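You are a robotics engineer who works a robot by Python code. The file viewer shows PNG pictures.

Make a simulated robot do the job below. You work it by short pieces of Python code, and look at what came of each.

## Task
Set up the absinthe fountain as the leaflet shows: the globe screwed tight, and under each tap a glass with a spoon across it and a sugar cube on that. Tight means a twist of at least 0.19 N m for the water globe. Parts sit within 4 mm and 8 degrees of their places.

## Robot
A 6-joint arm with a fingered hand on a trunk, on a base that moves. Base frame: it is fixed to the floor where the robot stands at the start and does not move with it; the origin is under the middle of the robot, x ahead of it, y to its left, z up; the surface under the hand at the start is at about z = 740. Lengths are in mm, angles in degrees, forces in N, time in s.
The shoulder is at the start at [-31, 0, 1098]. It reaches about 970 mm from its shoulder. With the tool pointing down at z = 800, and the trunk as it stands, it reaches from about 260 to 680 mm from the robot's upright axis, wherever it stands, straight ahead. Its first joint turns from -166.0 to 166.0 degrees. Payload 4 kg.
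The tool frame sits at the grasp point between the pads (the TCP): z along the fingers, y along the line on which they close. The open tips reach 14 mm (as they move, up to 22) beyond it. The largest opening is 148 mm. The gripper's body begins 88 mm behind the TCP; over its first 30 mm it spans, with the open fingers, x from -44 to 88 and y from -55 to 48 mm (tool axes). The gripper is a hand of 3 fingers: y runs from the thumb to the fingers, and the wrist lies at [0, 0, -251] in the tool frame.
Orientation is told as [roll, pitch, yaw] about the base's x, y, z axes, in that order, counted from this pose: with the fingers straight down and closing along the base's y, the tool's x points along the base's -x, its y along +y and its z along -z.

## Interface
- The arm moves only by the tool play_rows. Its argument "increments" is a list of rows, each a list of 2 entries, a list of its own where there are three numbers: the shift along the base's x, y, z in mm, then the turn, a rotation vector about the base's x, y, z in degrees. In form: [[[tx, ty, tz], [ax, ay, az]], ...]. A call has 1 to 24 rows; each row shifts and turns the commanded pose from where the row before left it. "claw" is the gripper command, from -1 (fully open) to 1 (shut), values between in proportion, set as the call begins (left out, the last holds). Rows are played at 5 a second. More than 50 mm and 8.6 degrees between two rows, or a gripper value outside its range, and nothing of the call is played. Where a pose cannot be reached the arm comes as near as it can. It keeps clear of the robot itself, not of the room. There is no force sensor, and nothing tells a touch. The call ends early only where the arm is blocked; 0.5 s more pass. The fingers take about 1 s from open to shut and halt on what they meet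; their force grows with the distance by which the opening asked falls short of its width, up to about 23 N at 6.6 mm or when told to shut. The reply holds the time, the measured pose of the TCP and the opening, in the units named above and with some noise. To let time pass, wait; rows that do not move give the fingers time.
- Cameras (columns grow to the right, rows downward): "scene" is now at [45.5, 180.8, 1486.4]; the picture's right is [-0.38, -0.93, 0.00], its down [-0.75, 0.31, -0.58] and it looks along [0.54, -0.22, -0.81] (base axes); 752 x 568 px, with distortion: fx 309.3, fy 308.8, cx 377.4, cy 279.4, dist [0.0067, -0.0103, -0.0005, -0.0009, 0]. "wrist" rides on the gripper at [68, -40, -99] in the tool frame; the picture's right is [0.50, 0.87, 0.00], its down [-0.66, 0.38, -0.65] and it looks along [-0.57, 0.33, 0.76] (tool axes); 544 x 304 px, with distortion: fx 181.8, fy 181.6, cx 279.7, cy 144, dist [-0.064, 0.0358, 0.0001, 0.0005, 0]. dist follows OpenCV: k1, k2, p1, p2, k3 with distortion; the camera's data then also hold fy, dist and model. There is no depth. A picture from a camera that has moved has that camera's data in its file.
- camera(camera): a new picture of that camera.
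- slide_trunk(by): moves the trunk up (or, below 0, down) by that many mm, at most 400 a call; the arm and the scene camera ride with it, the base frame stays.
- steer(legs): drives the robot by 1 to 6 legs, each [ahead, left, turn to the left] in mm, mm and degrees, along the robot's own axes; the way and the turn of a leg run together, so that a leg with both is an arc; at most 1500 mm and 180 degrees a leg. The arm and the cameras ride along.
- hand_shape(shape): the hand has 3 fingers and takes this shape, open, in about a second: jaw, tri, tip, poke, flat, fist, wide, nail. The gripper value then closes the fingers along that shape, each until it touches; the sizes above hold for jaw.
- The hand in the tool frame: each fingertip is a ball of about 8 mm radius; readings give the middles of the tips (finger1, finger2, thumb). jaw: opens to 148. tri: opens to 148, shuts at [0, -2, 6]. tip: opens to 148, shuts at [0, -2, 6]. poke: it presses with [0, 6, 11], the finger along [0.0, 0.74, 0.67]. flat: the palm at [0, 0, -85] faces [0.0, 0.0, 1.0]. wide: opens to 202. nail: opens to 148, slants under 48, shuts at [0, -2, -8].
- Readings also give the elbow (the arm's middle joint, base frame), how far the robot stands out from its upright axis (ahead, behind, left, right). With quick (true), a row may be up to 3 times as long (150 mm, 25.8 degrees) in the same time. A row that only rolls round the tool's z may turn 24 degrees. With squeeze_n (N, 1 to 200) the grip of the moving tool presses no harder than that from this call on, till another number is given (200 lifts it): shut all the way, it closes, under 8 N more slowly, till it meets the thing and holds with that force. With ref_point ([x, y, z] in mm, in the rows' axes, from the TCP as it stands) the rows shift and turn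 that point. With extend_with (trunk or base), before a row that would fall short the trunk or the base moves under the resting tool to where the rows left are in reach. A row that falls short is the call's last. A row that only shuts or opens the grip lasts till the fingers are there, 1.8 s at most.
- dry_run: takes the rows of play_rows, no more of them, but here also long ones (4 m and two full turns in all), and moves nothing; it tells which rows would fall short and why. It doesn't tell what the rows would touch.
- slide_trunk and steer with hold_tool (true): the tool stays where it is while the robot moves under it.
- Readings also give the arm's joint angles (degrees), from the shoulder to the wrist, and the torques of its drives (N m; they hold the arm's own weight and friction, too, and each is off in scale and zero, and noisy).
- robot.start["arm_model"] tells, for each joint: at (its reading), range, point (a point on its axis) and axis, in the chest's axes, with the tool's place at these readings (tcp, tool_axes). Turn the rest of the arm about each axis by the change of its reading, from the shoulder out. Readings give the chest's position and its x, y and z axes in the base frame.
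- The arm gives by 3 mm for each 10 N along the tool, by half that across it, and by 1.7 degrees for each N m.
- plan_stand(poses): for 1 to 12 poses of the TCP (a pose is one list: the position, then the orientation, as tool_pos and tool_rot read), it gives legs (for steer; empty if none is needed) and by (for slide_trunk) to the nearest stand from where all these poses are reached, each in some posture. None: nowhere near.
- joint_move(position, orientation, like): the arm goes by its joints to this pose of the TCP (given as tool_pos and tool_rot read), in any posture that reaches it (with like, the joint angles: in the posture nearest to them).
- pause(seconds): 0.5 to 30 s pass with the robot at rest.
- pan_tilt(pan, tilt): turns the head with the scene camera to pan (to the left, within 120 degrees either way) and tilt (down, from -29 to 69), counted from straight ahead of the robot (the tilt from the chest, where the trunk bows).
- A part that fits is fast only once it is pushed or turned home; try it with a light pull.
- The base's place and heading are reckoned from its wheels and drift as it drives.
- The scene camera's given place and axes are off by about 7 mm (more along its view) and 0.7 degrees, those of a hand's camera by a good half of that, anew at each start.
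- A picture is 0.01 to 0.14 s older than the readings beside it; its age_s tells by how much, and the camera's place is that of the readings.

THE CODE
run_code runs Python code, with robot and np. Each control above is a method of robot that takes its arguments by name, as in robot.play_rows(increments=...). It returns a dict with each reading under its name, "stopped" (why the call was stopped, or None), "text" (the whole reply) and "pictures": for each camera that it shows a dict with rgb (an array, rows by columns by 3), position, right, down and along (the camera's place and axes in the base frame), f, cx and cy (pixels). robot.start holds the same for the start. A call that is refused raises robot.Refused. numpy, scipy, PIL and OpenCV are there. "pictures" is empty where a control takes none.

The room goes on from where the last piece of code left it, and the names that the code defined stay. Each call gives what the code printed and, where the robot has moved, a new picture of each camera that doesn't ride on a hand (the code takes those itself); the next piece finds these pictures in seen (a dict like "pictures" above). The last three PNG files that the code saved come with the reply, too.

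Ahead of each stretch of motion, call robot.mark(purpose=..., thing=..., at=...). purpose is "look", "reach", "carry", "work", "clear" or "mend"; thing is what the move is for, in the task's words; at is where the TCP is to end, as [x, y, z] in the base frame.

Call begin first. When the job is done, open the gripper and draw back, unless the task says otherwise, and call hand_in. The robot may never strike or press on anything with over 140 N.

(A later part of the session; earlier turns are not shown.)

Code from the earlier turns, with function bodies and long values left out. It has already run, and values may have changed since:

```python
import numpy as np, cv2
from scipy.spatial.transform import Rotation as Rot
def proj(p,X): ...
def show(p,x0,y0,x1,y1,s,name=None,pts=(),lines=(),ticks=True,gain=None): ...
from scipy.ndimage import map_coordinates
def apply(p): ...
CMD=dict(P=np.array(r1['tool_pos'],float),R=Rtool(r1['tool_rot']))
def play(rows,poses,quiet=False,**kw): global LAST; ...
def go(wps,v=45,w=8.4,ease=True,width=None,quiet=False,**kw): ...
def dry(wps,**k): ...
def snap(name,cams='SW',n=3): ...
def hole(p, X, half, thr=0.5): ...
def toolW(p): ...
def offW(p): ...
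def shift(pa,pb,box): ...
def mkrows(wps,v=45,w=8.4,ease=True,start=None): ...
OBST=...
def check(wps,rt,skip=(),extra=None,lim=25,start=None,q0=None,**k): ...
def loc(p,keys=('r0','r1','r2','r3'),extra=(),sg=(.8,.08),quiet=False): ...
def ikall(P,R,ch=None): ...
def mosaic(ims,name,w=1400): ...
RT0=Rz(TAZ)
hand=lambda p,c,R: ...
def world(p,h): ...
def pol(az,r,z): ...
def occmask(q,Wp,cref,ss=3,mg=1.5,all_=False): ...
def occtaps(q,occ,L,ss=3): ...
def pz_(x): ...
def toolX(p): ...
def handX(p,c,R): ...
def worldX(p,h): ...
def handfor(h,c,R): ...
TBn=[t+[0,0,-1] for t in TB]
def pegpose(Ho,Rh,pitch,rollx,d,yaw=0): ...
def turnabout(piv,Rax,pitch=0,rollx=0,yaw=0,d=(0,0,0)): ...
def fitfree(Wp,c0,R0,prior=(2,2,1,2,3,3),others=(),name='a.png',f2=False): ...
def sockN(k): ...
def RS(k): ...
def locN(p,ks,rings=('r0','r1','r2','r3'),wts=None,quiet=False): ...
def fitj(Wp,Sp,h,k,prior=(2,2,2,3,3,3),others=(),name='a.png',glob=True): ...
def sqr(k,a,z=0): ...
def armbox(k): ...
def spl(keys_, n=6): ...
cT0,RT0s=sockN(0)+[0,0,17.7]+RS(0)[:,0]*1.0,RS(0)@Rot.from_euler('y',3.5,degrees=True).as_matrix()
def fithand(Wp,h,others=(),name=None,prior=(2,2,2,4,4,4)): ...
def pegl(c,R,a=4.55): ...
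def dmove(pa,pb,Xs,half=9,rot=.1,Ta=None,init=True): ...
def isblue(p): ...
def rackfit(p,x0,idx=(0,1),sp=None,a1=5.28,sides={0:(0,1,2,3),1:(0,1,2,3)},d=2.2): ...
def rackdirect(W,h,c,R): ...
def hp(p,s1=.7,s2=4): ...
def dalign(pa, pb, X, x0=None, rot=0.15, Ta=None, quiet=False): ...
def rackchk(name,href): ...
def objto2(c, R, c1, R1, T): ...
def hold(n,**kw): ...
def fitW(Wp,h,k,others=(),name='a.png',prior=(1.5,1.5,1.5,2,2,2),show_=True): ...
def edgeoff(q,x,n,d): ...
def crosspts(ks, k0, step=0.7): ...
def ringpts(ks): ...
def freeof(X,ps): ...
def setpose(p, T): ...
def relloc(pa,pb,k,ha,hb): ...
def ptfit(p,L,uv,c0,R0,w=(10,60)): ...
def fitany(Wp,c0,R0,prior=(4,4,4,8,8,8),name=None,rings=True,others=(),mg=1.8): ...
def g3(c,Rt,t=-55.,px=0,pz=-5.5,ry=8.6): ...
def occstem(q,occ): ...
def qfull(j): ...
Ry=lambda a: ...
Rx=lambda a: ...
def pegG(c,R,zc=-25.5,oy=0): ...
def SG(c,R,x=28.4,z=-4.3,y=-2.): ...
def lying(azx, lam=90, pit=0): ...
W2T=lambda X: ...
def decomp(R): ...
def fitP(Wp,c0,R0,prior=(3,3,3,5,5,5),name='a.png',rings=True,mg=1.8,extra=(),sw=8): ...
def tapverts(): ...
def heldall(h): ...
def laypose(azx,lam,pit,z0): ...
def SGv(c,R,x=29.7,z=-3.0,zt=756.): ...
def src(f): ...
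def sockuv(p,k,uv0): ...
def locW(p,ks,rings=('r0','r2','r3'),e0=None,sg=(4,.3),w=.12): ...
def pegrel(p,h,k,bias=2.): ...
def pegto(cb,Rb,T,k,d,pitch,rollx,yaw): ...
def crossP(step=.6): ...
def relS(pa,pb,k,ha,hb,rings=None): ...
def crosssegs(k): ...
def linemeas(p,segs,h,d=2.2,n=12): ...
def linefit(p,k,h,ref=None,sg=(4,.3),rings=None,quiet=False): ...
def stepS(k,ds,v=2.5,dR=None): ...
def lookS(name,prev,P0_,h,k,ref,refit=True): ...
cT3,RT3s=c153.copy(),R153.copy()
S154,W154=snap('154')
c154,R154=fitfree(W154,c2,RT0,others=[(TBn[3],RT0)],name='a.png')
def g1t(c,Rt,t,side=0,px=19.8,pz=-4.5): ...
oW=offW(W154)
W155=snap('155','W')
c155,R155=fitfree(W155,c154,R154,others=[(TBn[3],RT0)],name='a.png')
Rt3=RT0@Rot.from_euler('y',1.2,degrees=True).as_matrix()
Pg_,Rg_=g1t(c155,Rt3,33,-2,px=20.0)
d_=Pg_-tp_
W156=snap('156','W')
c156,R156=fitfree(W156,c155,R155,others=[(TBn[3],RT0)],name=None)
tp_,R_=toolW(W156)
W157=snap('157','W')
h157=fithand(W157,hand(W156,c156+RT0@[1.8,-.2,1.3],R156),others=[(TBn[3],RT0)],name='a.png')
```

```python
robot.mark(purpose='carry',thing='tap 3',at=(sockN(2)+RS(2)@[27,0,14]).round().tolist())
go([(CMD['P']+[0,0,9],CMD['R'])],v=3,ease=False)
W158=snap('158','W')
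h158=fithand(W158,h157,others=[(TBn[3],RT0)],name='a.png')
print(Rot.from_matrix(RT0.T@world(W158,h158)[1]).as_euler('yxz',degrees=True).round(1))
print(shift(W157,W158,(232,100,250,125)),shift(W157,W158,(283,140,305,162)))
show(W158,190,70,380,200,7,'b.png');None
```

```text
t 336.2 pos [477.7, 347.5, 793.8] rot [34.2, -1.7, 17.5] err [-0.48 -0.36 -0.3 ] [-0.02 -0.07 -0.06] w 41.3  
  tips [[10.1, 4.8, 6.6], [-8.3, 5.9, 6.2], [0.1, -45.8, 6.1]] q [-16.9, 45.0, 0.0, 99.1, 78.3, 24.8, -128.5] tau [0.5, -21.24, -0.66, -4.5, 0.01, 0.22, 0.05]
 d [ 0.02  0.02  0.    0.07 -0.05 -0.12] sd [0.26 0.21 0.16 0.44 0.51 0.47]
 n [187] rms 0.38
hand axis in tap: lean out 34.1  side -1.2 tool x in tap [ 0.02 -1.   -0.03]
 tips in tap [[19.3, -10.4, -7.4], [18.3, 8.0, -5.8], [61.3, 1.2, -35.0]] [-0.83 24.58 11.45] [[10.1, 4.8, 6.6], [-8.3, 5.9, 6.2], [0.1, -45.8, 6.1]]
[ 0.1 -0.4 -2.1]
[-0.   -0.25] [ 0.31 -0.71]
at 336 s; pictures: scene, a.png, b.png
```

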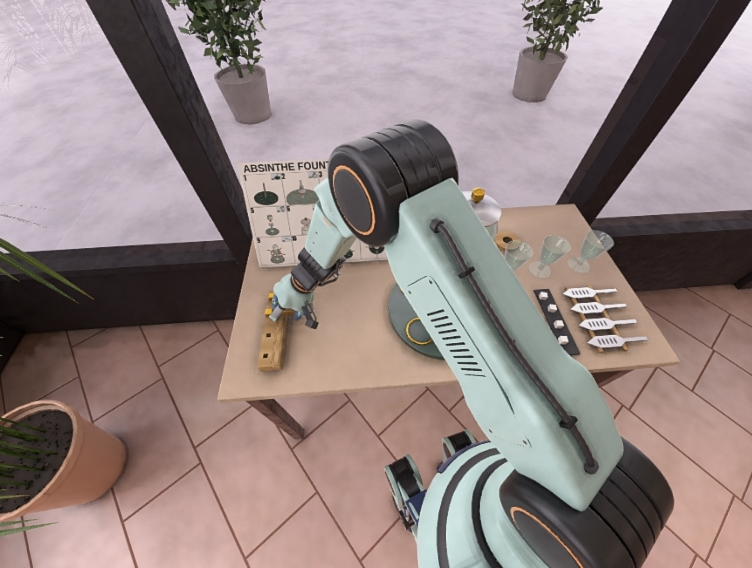

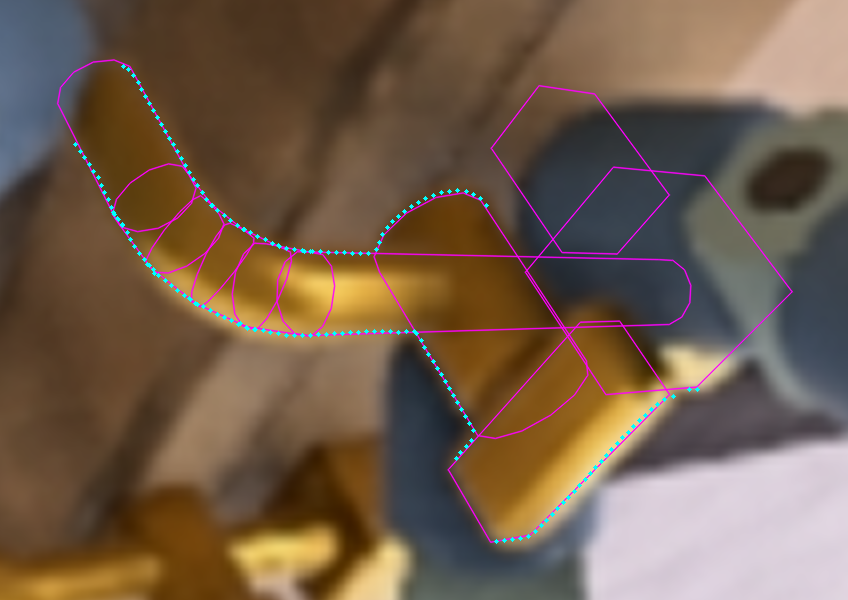

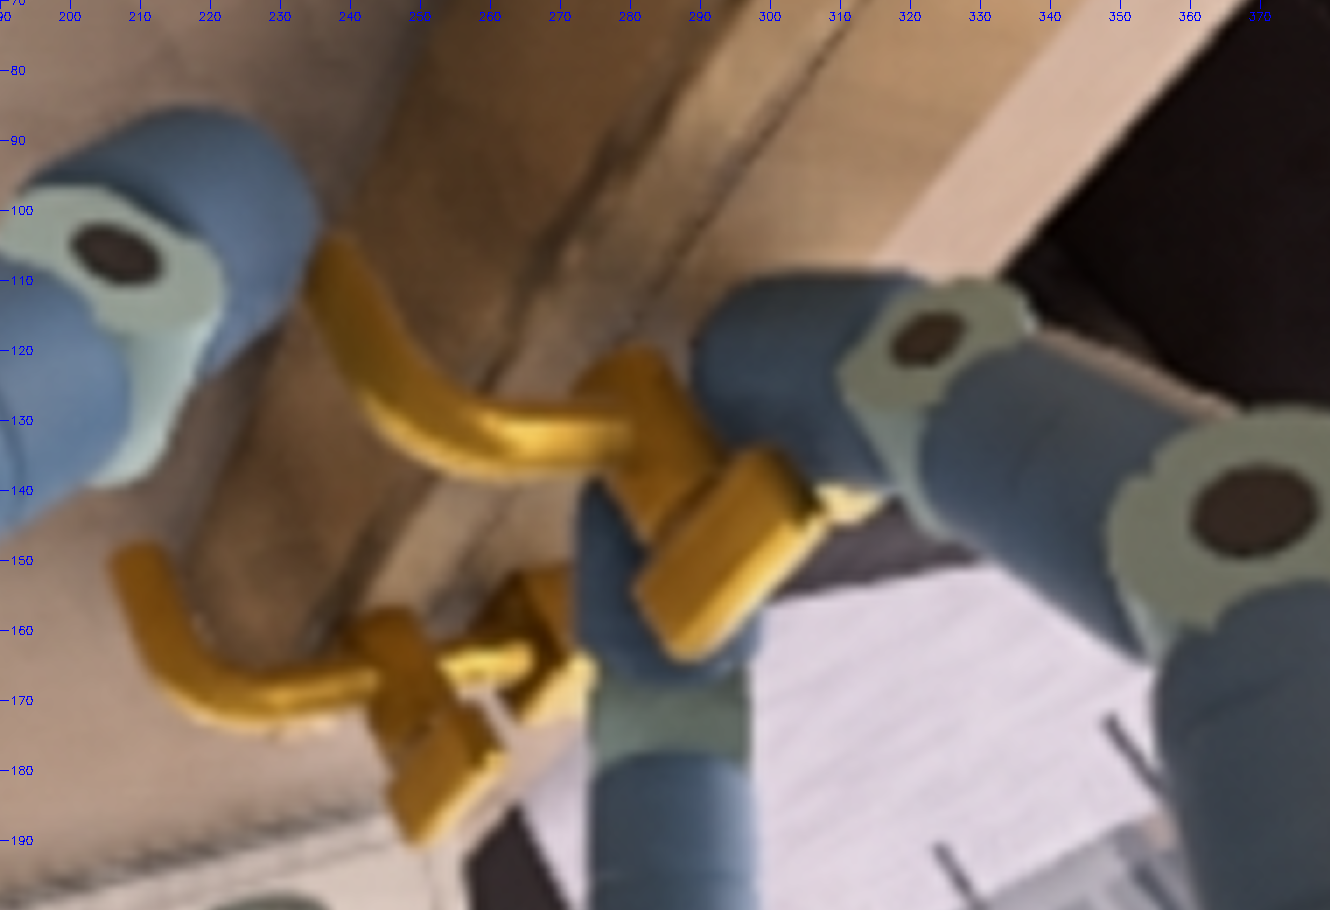

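```python
hold(8,quiet=True)
W159=snap('159','W')
print(shift(W158,W159,(232,100,250,125)),shift(W158,W159,(283,140,305,162)))
h159=fithand(W159,h158,others=[(TBn[3],RT0)],name=None)
rt=np.hypot(W159['tips'][:,0],W159['tips'][:,1])
OBST.pop('tap2',None)
c_,Rt_=pegpose(sockN(2),RS(2),3,0,[6,0,7],0);Pp,Rp=handfor(h159,c_,Rt_);dp=decomp(Rp);print(Pp,dp,ikall(Pp,Rp))
P0=CMD['P'].copy();d0=decomp(CMD['R']);print(d0)
ks=[(P0+[0,0,16],*d0),(P0+[2,-8,55],d0[0]-2,32,d0[2]-2),(pol(122,300,905),278,28,276),(pol(140,228,962),272,25,270),(pol(168,155,993),264,22,262),(pol(198,130,998),258,23,258),(pol(228,112,1000),251,29,251),(Pp+RS(2)@[11,-2,7],dp[0]+.5,dp[1]-1,dp[2]+.5),(Pp,*dp)]
path=[(P0+[0,0,8],CMD['R']),(P0+[0,0,16],CMD['R'])]+spl(ks)
check(path,rt,extra=heldall(h159),skip=('rack','table'),lim=30)
dry(path,v=40,w=8)
```

```text
[ 0.02 -0.05] [-0.05  0.  ]
 d [ 0. -0.  0. -0. -0.  0.] sd [0.26 0.22 0.16 0.45 0.5  0.47]
 n [187] rms 0.42
hand axis in tap: lean out 33.9  side -1.2 tool x in tap [ 0.01 -1.   -0.04]
 tips in tap [[19.3, -10.4, -7.5], [18.3, 7.9, -5.9], [61.4, 1.1, -34.9]] [-0.86 24.63 11.36] [[10.1, 4.8, 6.6], [-8.3, 5.9, 6.2], [0.1, -45.8, 6.1]]
[ 589.01 -132.72  983.72] (np.float64(247.49610429952597), np.float64(36.93526317931336), np.float64(244.04319362280847)) [  50.    6.  137.   68.   47. -136.]
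(np.float64(288.0643163750325), np.float64(34.274600623663204), np.float64(285.15749276427385))
rows 16 ikerr 0.0 armclear 98 qmin [ -17.  -11.   99.   42.   21. -136.] qmax [ 51.  44. 144.  76.  48. -98.] maxstep 4.4
   {'globe': (19.0, 'held', [589.0, -133.0, 984.0]), 'cross': (5.0, 'held', [589.0, -133.0, 984.0]), 'tap3': (23.0, 'f2dist', [478.0, 348.0, 806.0])}
every row is in reach
fingertips at the last pose, as now bent (base frame): [[583.0, -122.0, 982.0], [599.0, -129.0, 982.0], [577.0, -164.0, 952.0]]
at 338 s; pictures: scene
```

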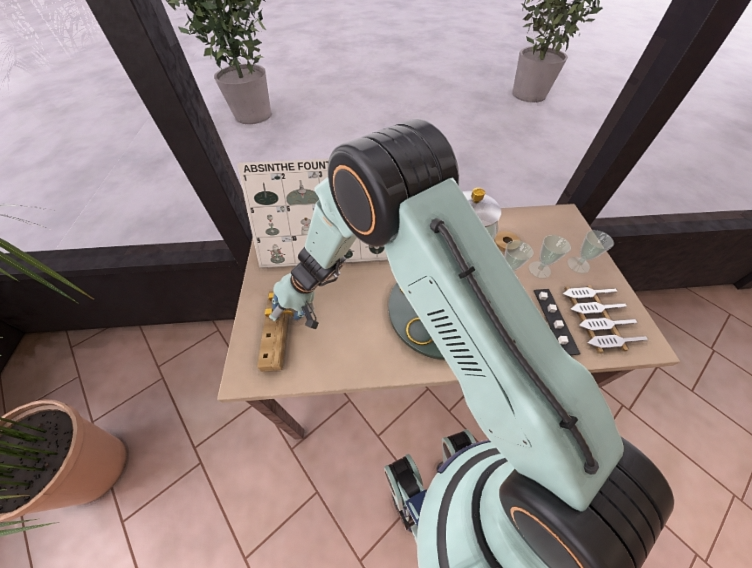

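```python
robot.mark(purpose='carry',thing='tap 3',at=Pp.round().tolist())
r1,p1=mkrows(path[:2],v=5.5,ease=False)
r2,p2=mkrows(path[2:-6],v=34,w=7,ease=True,start=p1[-1])
r2,p2=mkrows(path[2:],v=34,w=7,ease=True,start=p1[-1])
print(len(r1),len(r2),r2[:2],r2[-4:])
play(r1+r2,p1+p2)
S160,W160=snap('160')
h160=fithand(W160,h159,name='a.png')
L=[sqr(k,5.3) for k in range(4)]+armbox(2)+armbox(1)+armbox(3)+pegl(*world(W160,h160))
show(W160,0,0,544,304,2.5,'b.png',lines=L)
show(S160,420,220,520,310,11,'c.png',lines=L);None
```

```text
3 20 [[[1.2, -1.6, 16.7], [-0.9, -0.2, -0.7]], [[0.3, -13.8, 29.8], [-1.8, -0.4, -2.0]]] [[[21.1, -26.2, 1.2], [2.1, -0.4, -3.3]], [[29.0, -15.4, 0.6], [3.9, -1.5, -3.8]], [[30.7, 1.1, -7.7], [4.9, -3.8, -3.0]], [[9.3, 9.6, -8.5], [1.4, -0.7, -0.7]]]
t 342.9 pos [590.1, -131.3, 983.8] rot [36.7, -2.1, -23.0] err [1.12 1.44 0.1 ] [-0.2   0.01  0.16] w 40.6  
  tips [[10.1, 4.8, 6.6], [-7.4, 4.8, 5.8], [0.1, -45.8, 6.1]] q [49.6, 5.7, 0.0, 136.3, 67.4, 47.0, -135.6] tau [1.67, -10.74, -0.29, -4.65, 0.44, 0.42, -0.12]
 d [ 0.   -0.   -0.    0.   -0.02 -0.01] sd [0.28 0.2  0.13 0.38 0.48 0.42]
 n [196] rms 0.29
hand axis in tap: lean out 37.9  side -0.8 tool x in tap [ 0.05 -1.   -0.05]
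 tips in tap [[18.4, -10.3, -7.4], [18.1, 7.2, -5.8], [58.1, 3.2, -37.5]] [-1.36 23.1  12.2 ] [[10.1, 4.8, 6.6], [-7.4, 4.8, 5.8], [0.1, -45.8, 6.1]]
at 343 s; pictures: scene, a.png, b.png, c.png
```

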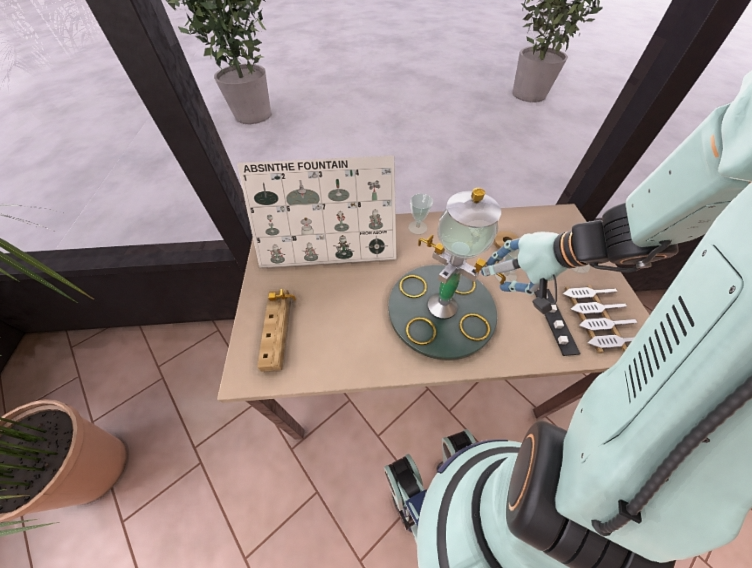

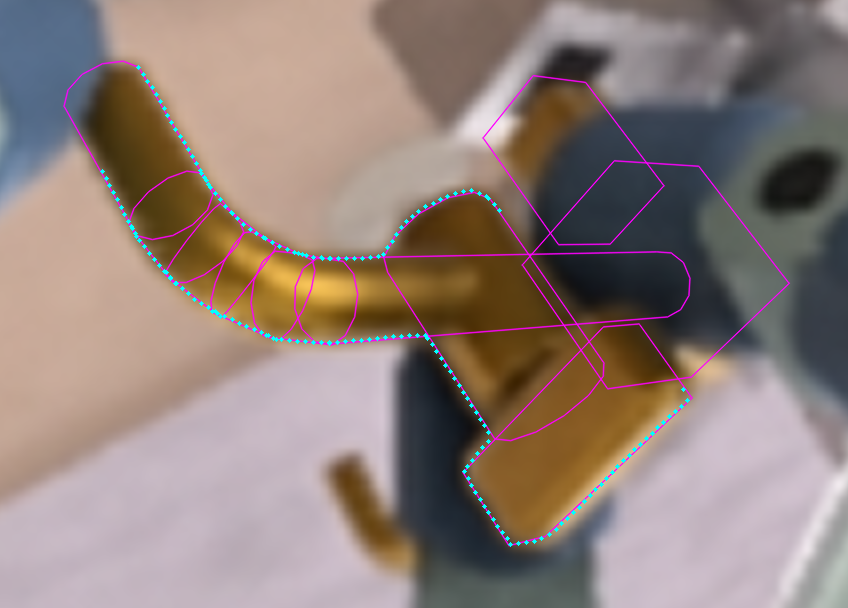

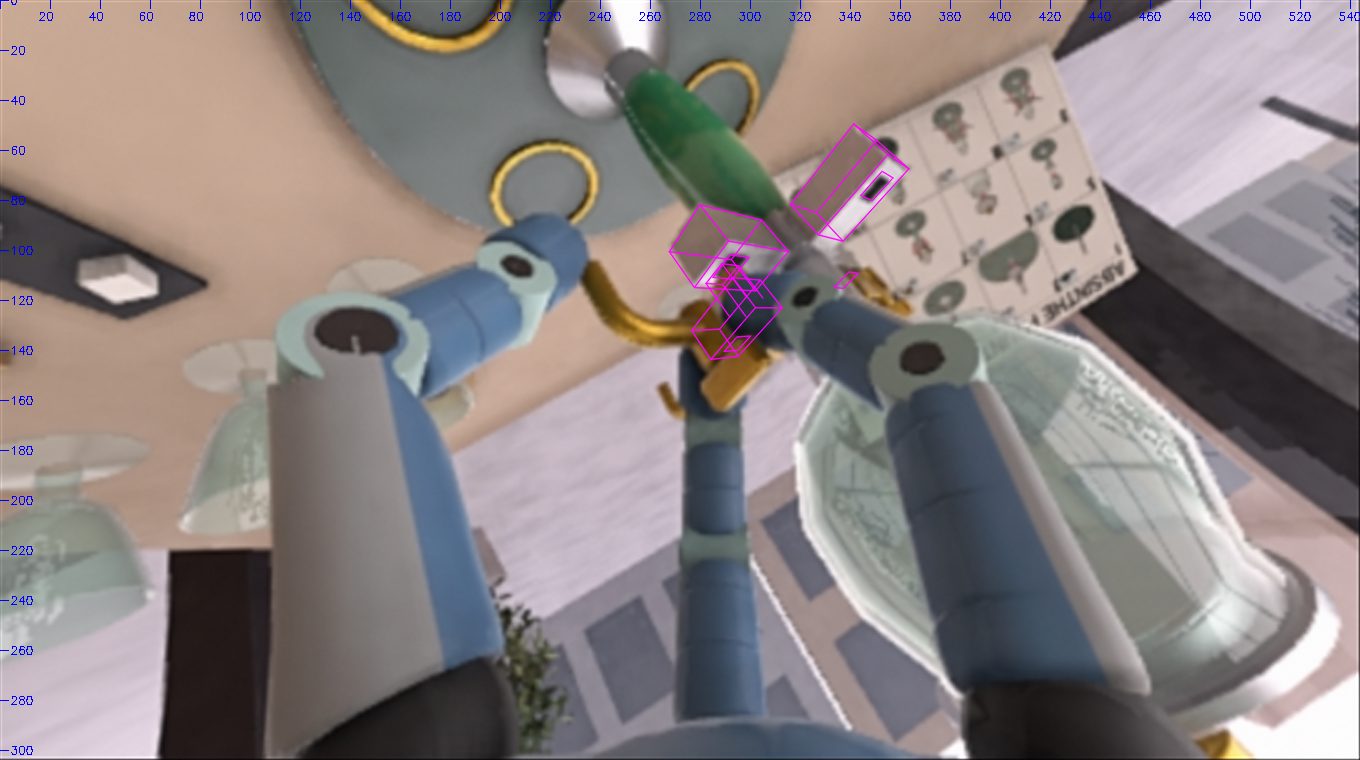

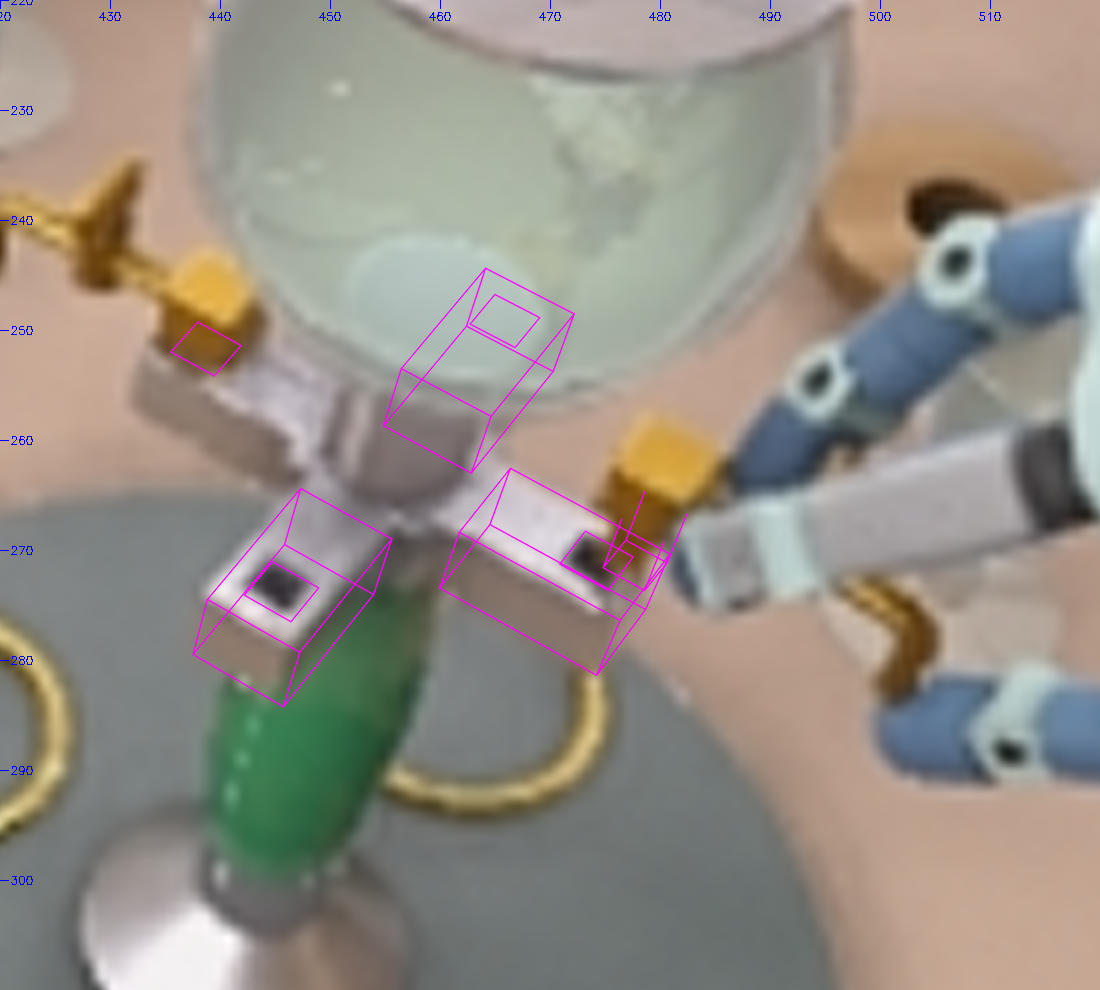

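```python
locN(S160,[1],rings=('r0','r1','r2'))
W160['ex']=np.zeros(6);apply(W160)
ex=[(sockN(1),hole(W160,sockN(1),7.8)[0],.2)]
loc(W160,keys=('r0','r1','r2','r3'),extra=ex,sg=(2,.2))
print(((toolX(W160)[0]-CMD['P'])@RS(2)).round(2),((W160['position']-sockN(2))@RS(2)).round(1),((S160['position']-sockN(2))@RS(2)).round(1))
c160,R160,hj=fitj(W160,S160,h160,2,others=[(cT0,RT0s),(cT3,RT3s)],name='a.png')
L=[sqr(k,5.3) for k in (1,2)]+armbox(2)+armbox(1)+pegl(c160,R160)
a=show(W160,262,45,372,130,10,None,lines=L);b=show(W160,262,45,372,130,10,None);mosaic([a,b],'b.png',w=1200)
a=show(S160,462,252,492,284,22,None,lines=L);b=show(S160,462,252,492,284,22,None);mosaic([a,b],'c.png')
```

```text
loc S160 4 [ 0.5   0.76  0.36  0.02 -0.01  0.03] res 0.35
   res [(1, [-0.11, -0.35])]
loc W160 4 [-0.18 -0.65 -0.9  -0.05  0.19 -0.06] res 0.41
[-1.42 -0.22 -1.54] [126.6 -65.5  81.7] [  91.6 -454.4  536.7]
 d [-0.07  0.04 -0.04 -0.02  0.09  0.11] sd [0.11 0.12 0.11 0.3  0.19 0.17]
 n [174, 88] rms 0.44
 tips in tap [array([ 19.5, -11.1,  -7.1]), array([19.6,  6.4, -5.7]), array([ 60.7,   1.2, -35.7])]
hand axis in tap: lean out 35.7  side -1.3 tool x in tap [ 0.02 -1.   -0.04]
 angles (pitch,roll,yaw) [ 1.  -0.6 -0.2] peg tip [5.26 0.15 4.27]
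at 343 s; pictures: a.png, b.png, c.png
```

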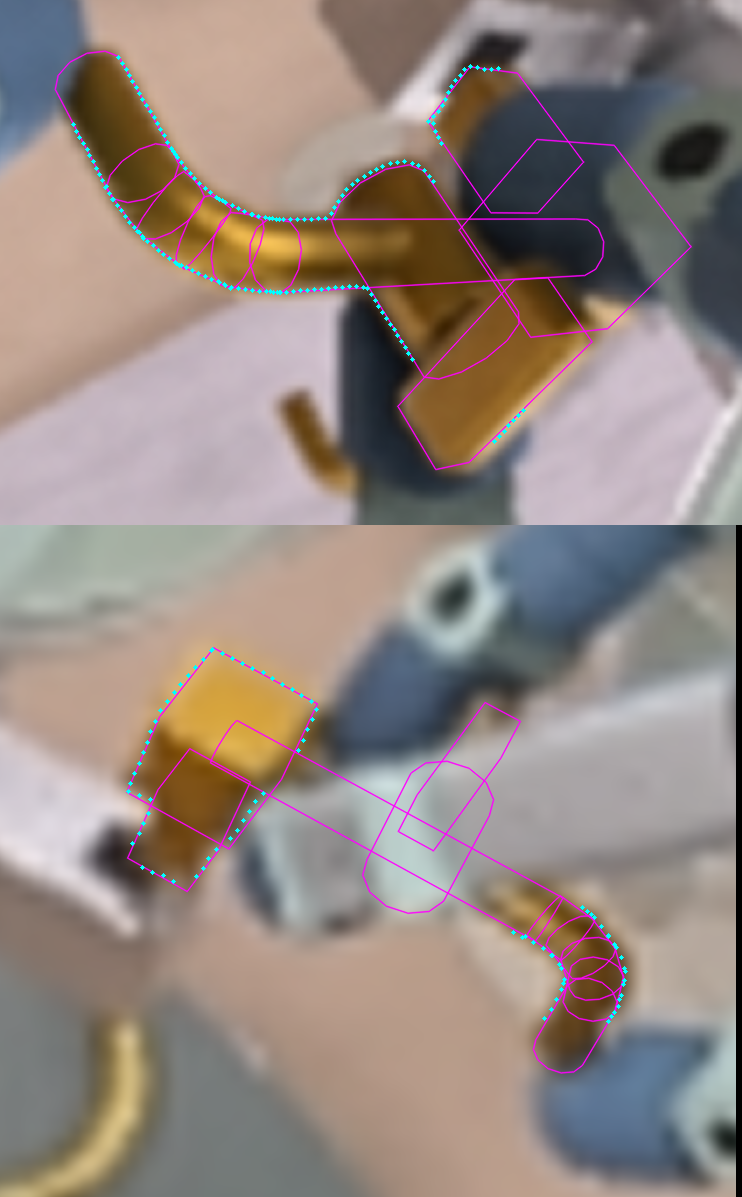

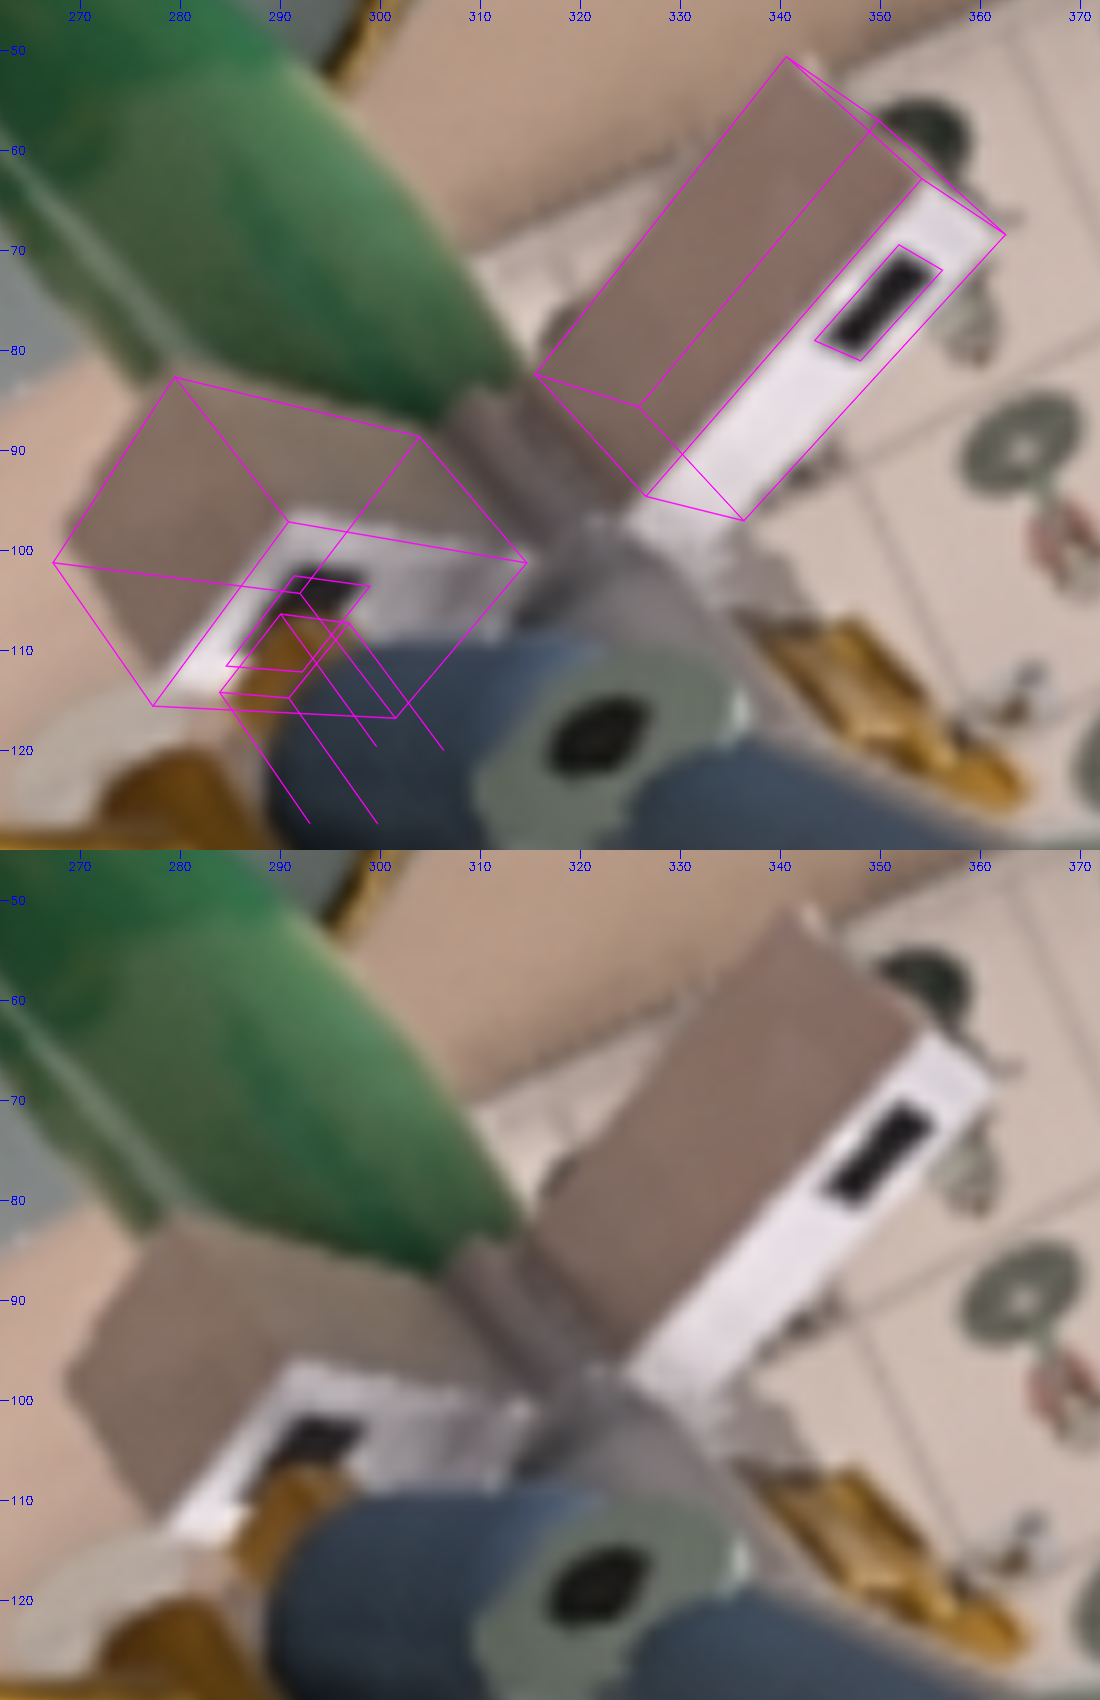

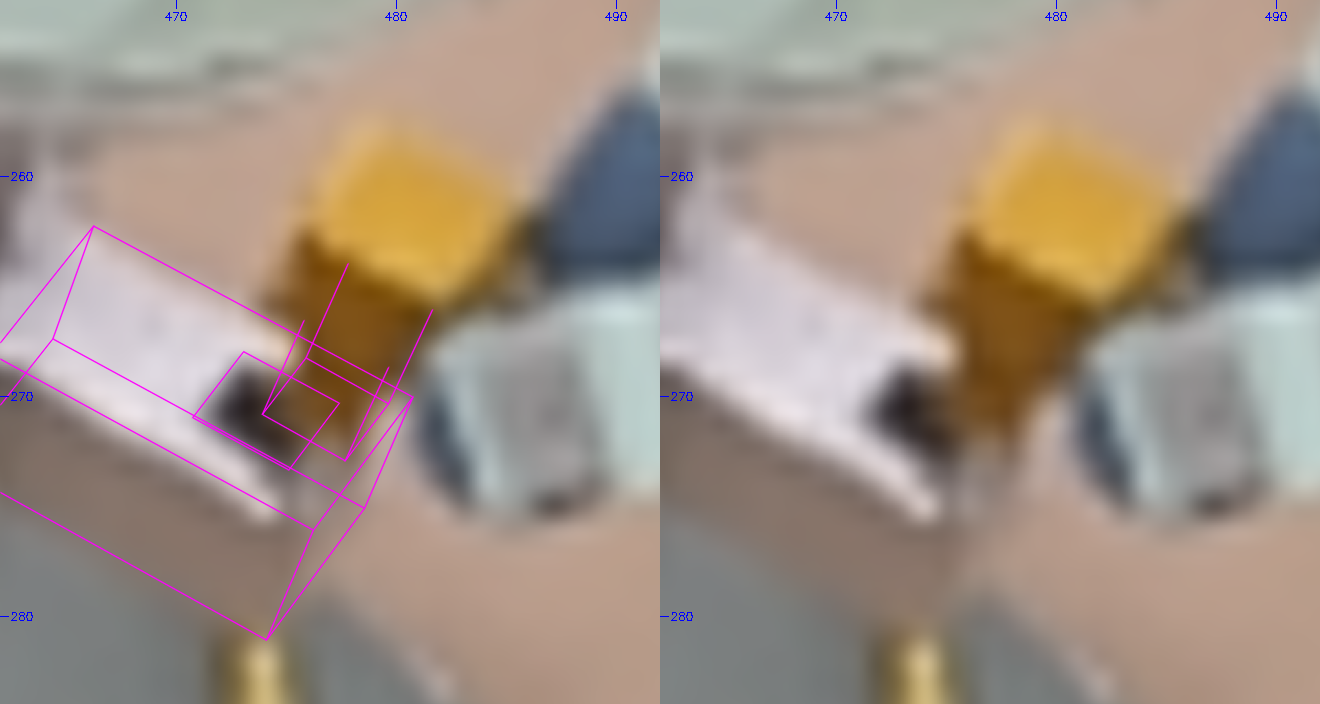

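```python
crosssegsS=crosssegs
def crosssegsG(k):
    k1=(k-1)%4;S_=[]
    def add(kk,a,b,nm): S_.append((sockN(kk)+RS(kk)@np.array(a,float),sockN(kk)+RS(kk)@np.array(b,float),nm))
    a=5.0;w=10.6
    for kk in (k,k1):
        add(kk,[-3.5,a,0],[3.5,a,0],'s%d y+'%kk);add(kk,[-3.5,-a,0],[3.5,-a,0],'s%d y-'%kk);add(kk,[a,-3.5,0],[a,3.5,0],'s%d x+'%kk);add(kk,[-a,-3.5,0],[-a,3.5,0],'s%d x-'%kk)
    add(k,[-12,-w,0],[8,-w,0],'A near top');add(k,[10.7,-8,0],[10.7,8,0],'A end top');add(k,[10.7,w,-2],[10.7,w,-16],'A far vert');add(k,[10.7,-6,-18.5],[10.7,8,-18.5],'A end bot')
    add(k1,[-20,w,0],[8,w,0],'B near top');add(k1,[-20,-w,0],[8,-w,0],'B far top');add(k1,[-15,w,-18.5],[8,w,-18.5],'B near bot')
    return S_
def linemeas(p,segs,h,d=2.0,n=12):
    c_,R_=worldX(p,h);o=occtaps(p,occmask(p,p,c_,mg=1.2,all_=True),[(c_,R_)])
    pg_=cv2.convexHull(np.round(proj(p,np.vstack(pegl(c_,R_,5.0)))*3).astype(np.int32));cv2.fillPoly(o,[pg_],1)
    g=(p['rgb'].astype(float)/255)**2.2@[.3,.5,.2];out=[]
    for A,B,nm in segs:
        X=A+np.linspace(0,1,n)[:,None]*(B-A);u=proj(p,X);t=u[-1]-u[0];t/=np.linalg.norm(t);nn=np.array([-t[1],t[0]]);s=np.linspace(-d,d,23)
        for x,uu in zip(X,u):
            Pn=uu+s[:,None]*nn;ii=np.round(Pn*3).astype(int)
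            if ii.min()<0 or ii[:,0].max()>=o.shape[1] or ii[:,1].max()>=o.shape[0] or o[ii[[2,11,20],1],ii[[2,11,20],0]].any(): continue
            v=map_coordinates(g,[Pn[:,1],Pn[:,0]],order=1);v=v**(1/2.2);a,b=v[:2].mean(),v[-2:].mean()
            if abs(a-b)<.1: continue
            al=np.clip((v-a)/(b-a),0,1);out.append((x,uu+nn*(d-np.trapezoid(al,s)),nn,nm))
    return out
crosssegs=crosssegsG
hjw=handX(W160,c160,R160)
ref160=linefit(W160,2,hjw,rings=['r3','r0'])
c160,R160,hj=fitj(W160,S160,hjw,2,others=[(cT0,RT0s),(cT3,RT3s)],name=None)
c_,R_,hw_=fitj(W160,None,hjw,2,others=[(cT0,RT0s),(cT3,RT3s)],name=None)
L=[sqr(k,5.3) for k in (1,2)]+armbox(2)+armbox(1)+pegl(c160,R160)
a=show(W160,262,45,372,130,10,None,lines=L);b=show(W160,272,90,312,125,16,None,lines=[sqr(2,5.3)]+pegl(c160,R160));c_=show(W160,272,90,312,125,16,None);mosaic([a,b,c_],'b.png',w=1300)
```

```text
W160 ex [-2.66  1.51 -1.83  0.07  1.12 -0.99] hand off [-0.23  0.7   0.04] {'s2 y-': (-0.14, 12), 's2 x+': (0.11, 5), 's2 x-': (0.25, 4), 's1 y+': (-0.51, 12), 's1 y-': (0.32, 12), 's1 x+': (-0.07, 12), 's1 x-': (0.19, 12), 'A near top': (0.39, 12), 'A end top': (0.01, 12), 'A far vert': (-0.41, 12), 'A end bot': (-0.72, 11), 'B near top': (-0.2, 12), 'B far top': (0.17, 8), 'B near bot': (0.59, 5), 'r3': ([-0.49, -1.72], 0), 'r0': ([0.37, -0.21], 0)}
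 d [-0.08  0.05 -0.07  0.01 -0.05  0.03] sd [0.1  0.12 0.11 0.35 0.19 0.18]
 n [173, 88] rms 0.72
 tips in tap [array([ 20.8, -11.8,  -5.9]), array([21.1,  5.7, -4.6]), array([ 62. ,  -0.4, -34.7])]
hand axis in tap: lean out 35.9  side -1.5 tool x in tap [ 0.01 -1.   -0.04]
 angles (pitch,roll,yaw) [0.8 0.5 1.9] peg tip [5.04 1.35 4.6 ]
 d [ 0.08 -0.05  0.05 -0.02 -0.01 -0.04] sd [0.31 0.22 0.2  0.33 0.21 0.24]
 n [176] rms 0.35
 tips in tap [array([ 18.4, -10.2,  -7.8]), array([18.4,  7.2, -6.3]), array([ 59.4,   2.5, -36.5])]
hand axis in tap: lean out 35.9  side -1.3 tool x in tap [ 0.03 -1.   -0.05]
 angles (pitch,roll,yaw) [ 0.8 -0.2  0.6] peg tip [ 7.7  -0.    6.37]
at 343 s; pictures: b.png
```

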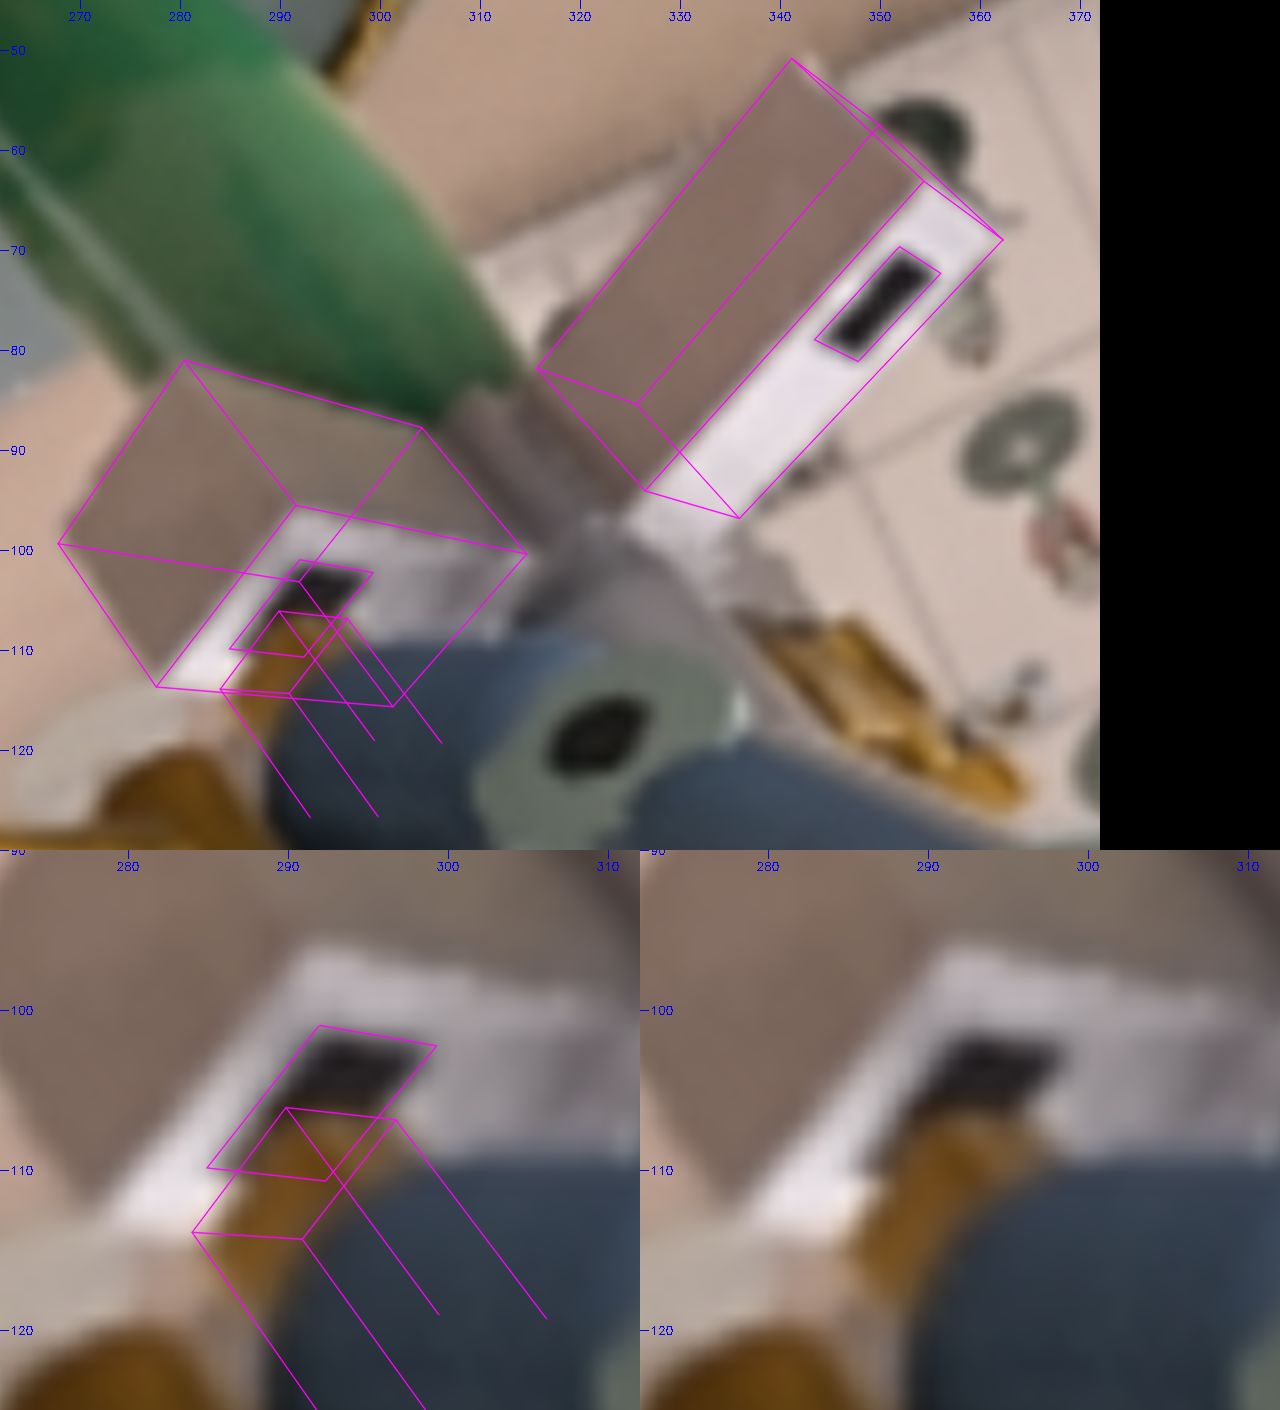

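```python
Toff=toolX(W160)[0]-CMD['P'];tip=c160+R160@[0,0,-30.3]-Toff
P0_=CMD['P'].copy();R0_=CMD['R'].copy()
w1=turnabout(tip,RS(2),1.5,0,-.5,(-5.2,-.9,-3.5))
go([w1],v=3,w=1,ease=False)
def lookG(name,Wprev,P0_,R0_,h,k,ref,rings,srings=('r0','r1','r2'),sk=(1,),others=None,boxW=None,boxS=None):
    Sn,Wn=snap(name);T=toolX(Wprev);dR=CMD['R']@R0_.T
    setpose(Wn,(T[0]+CMD['P']-P0_,dR@T[1]));c_,R_=worldX(Wn,h);print('expected',((c_+R_@[0,0,-31]-sockN(k))@RS(k)).round(2))
    print('tap shift px: spout',shift(Wprev,Wn,(236,108,252,126)).round(2),'handle',shift(Wprev,Wn,(283,140,305,162)).round(2))
    linefit(Wn,k,h,ref=ref,rings=rings);c_,R_=worldX(Wn,h);print('by cross',((c_+R_@[0,0,-31]-sockN(k))@RS(k)).round(2))
    locN(Sn,list(sk),rings=srings,quiet=True)
    c_,R_,hn=fitj(Wn,Sn,h,k,others=others,name=None)
    L=[sqr(k,5.3)]+pegl(c_,R_);u=proj(Wn,sockN(k));v=proj(Sn,sockN(k))
    bw=(u[0]-19,u[1]-14,u[0]+21,u[1]+21);bs=(v[0]-13,v[1]-16,v[0]+16,v[1]+10)
    mosaic([show(Wn,*bw,16,None,lines=L),show(Wn,*bw,16,None),show(Sn,*bs,22,None,lines=L),show(Sn,*bs,22,None)],'a.png',w=1300)
    return Sn,Wn,c_,R_,hn
OT=[(cT0,RT0s),(cT3,RT3s)]
S161,W161,c161,R161,h161=lookG('161',W160,P0_,R0_,hj,2,ref160,['r3','r0'],others=OT)
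```

```text
t 343.8 pos [590.7, -126.6, 978.8] rot [38.3, -2.0, -23.5] err [ 0.92  1.54 -0.6 ] [-0.1   0.07  0.22] w 40.6  
  tips [[10.1, 4.8, 6.6], [-7.4, 4.8, 5.8], [0.1, -45.8, 6.1]] q [49.6, 6.7, 0.0, 137.3, 71.0, 47.2, -138.9] tau [1.23, -10.6, 0.11, -5.14, 0.42, 0.57, -0.11]
expected [-0.21  0.46  1.08]
tap shift px: spout [-0.2  -0.37] handle [-0.   -0.01]
W161 ex [-1.38  1.01 -0.19 -0.    0.93 -1.14] hand off [0.33 1.28 0.39] {'s2 y-': (0.12, 12), 's1 y+': (-0.03, 12), 's1 y-': (-0.23, 12), 's1 x+': (0.11, 12), 's1 x-': (-0.06, 12), 'A near top': (-0.38, 7), 'A end top': (-0.04, 6), 'A far vert': (-0.04, 12), 'A end bot': (-0.05, 12), 'B near top': (0.01, 12), 'B far top': (0.46, 10), 'B near bot': (0.01, 8), 'r3': ([0.02, -0.01], 0), 'r0': ([0.04, 0.01], 0)}
by cross [0.33 1.24 1.46]
 d [-0.02 -0.   -0.04 -0.13 -0.08  0.04] sd [0.11 0.14 0.12 0.37 0.2  0.23]
 n [167, 67] rms 0.65
 tips in tap [array([ 20.4, -11.4,  -6.2]), array([20.9,  6. , -4.5]), array([ 61.6,   0.3, -34.9])]
hand axis in tap: lean out 36.1  side -2.8 tool x in tap [-0.   -1.   -0.06]
 angles (pitch,roll,yaw) [ 2.2 -0.5  1.8] peg tip [0.73 0.14 1.39]
at 344 s; pictures: scene, a.png
```

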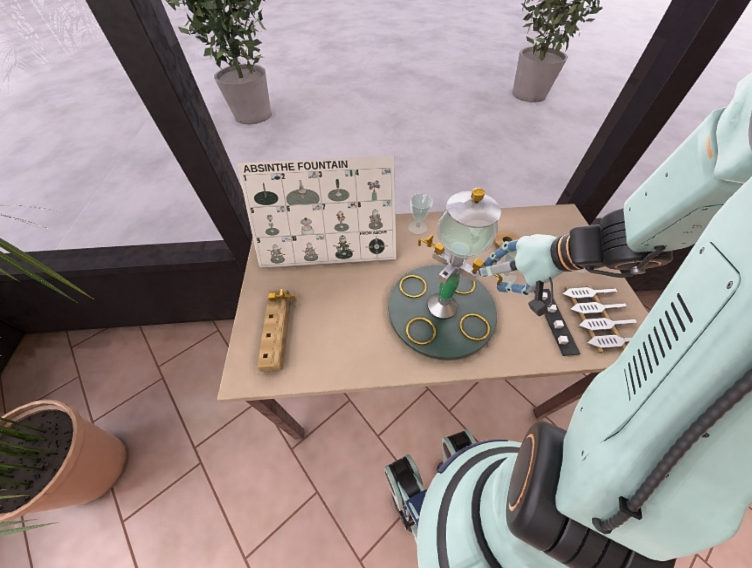

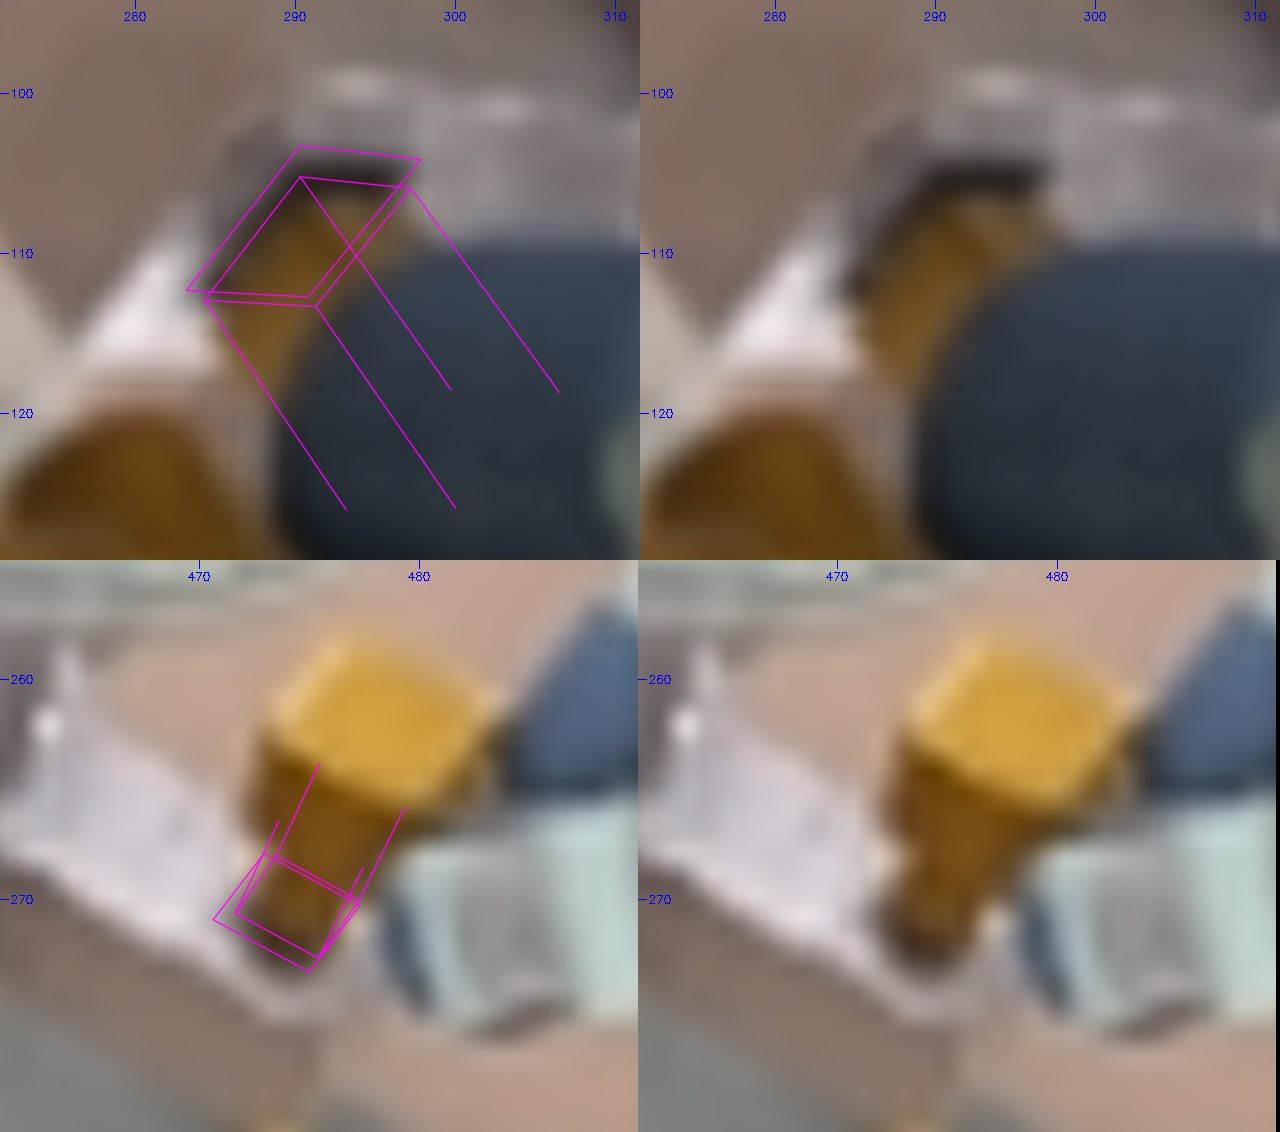

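```python
P0_=CMD['P'].copy();R0_=CMD['R'].copy()
stepS(2,[[-.5,-.5,-1.2],[0,0,-3]],v=1.5)
S162,W162,c162,R162,h162=lookG('162',W161,P0_,R0_,h161,2,ref160,['r3','r0'],others=OT)
```

```text
t 344.8 pos [590.1, -127.8, 974.8] rot [38.4, -2.1, -23.6] err [ 0.62 -0.36 -0.4 ] [-0.05 -0.07  0.12] w 40.6  
  tips [[10.1, 4.8, 6.6], [-7.4, 4.8, 5.8], [0.1, -45.8, 6.1]] q [49.6, 7.2, 0.0, 137.5, 71.6, 47.0, -139.8] tau [1.39, -9.97, -0.26, -4.81, 0.33, 0.4, -0.14]
expected [ 0.22 -0.42 -2.8 ]
tap shift px: spout [0.49 0.47] handle [0.07 0.04]
W162 ex [-2.25  3.01 -0.13  0.18  0.87 -1.01] hand off [0.23 1.51 1.3 ] {'s1 y+': (0.02, 12), 's1 y-': (-0.12, 12), 's1 x+': (-0.03, 12), 's1 x-': (0.09, 12), 'A near top': (0.09, 1), 'A end top': (-0.06, 4), 'A far vert': (-0.06, 12), 'A end bot': (-0.03, 12), 'B near top': (0.07, 12), 'B far top': (-0.09, 6), 'B near bot': (0.02, 11), 'r3': ([0.01, 0.1], 0), 'r0': ([0.09, -0.09], 0)}
by cross [ 0.12 -0.33 -1.89]
 d [-0.03  0.02 -0.02  0.02 -0.09 -0.05] sd [0.12 0.16 0.15 0.42 0.36 0.32]
 n [156, 63] rms 0.36
 tips in tap [array([ 20.9, -11.9,  -5.8]), array([21.2,  5.5, -3.8]), array([ 61.4,   0.7, -35.1])]
hand axis in tap: lean out 37.3  side -3.3 tool x in tap [ 0.01 -1.   -0.08]
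 angles (pitch,roll,yaw) [ 1.1 -1.9  1.2] peg tip [ 0.19 -0.07 -2.86]
at 345 s; pictures: scene, a.png
```

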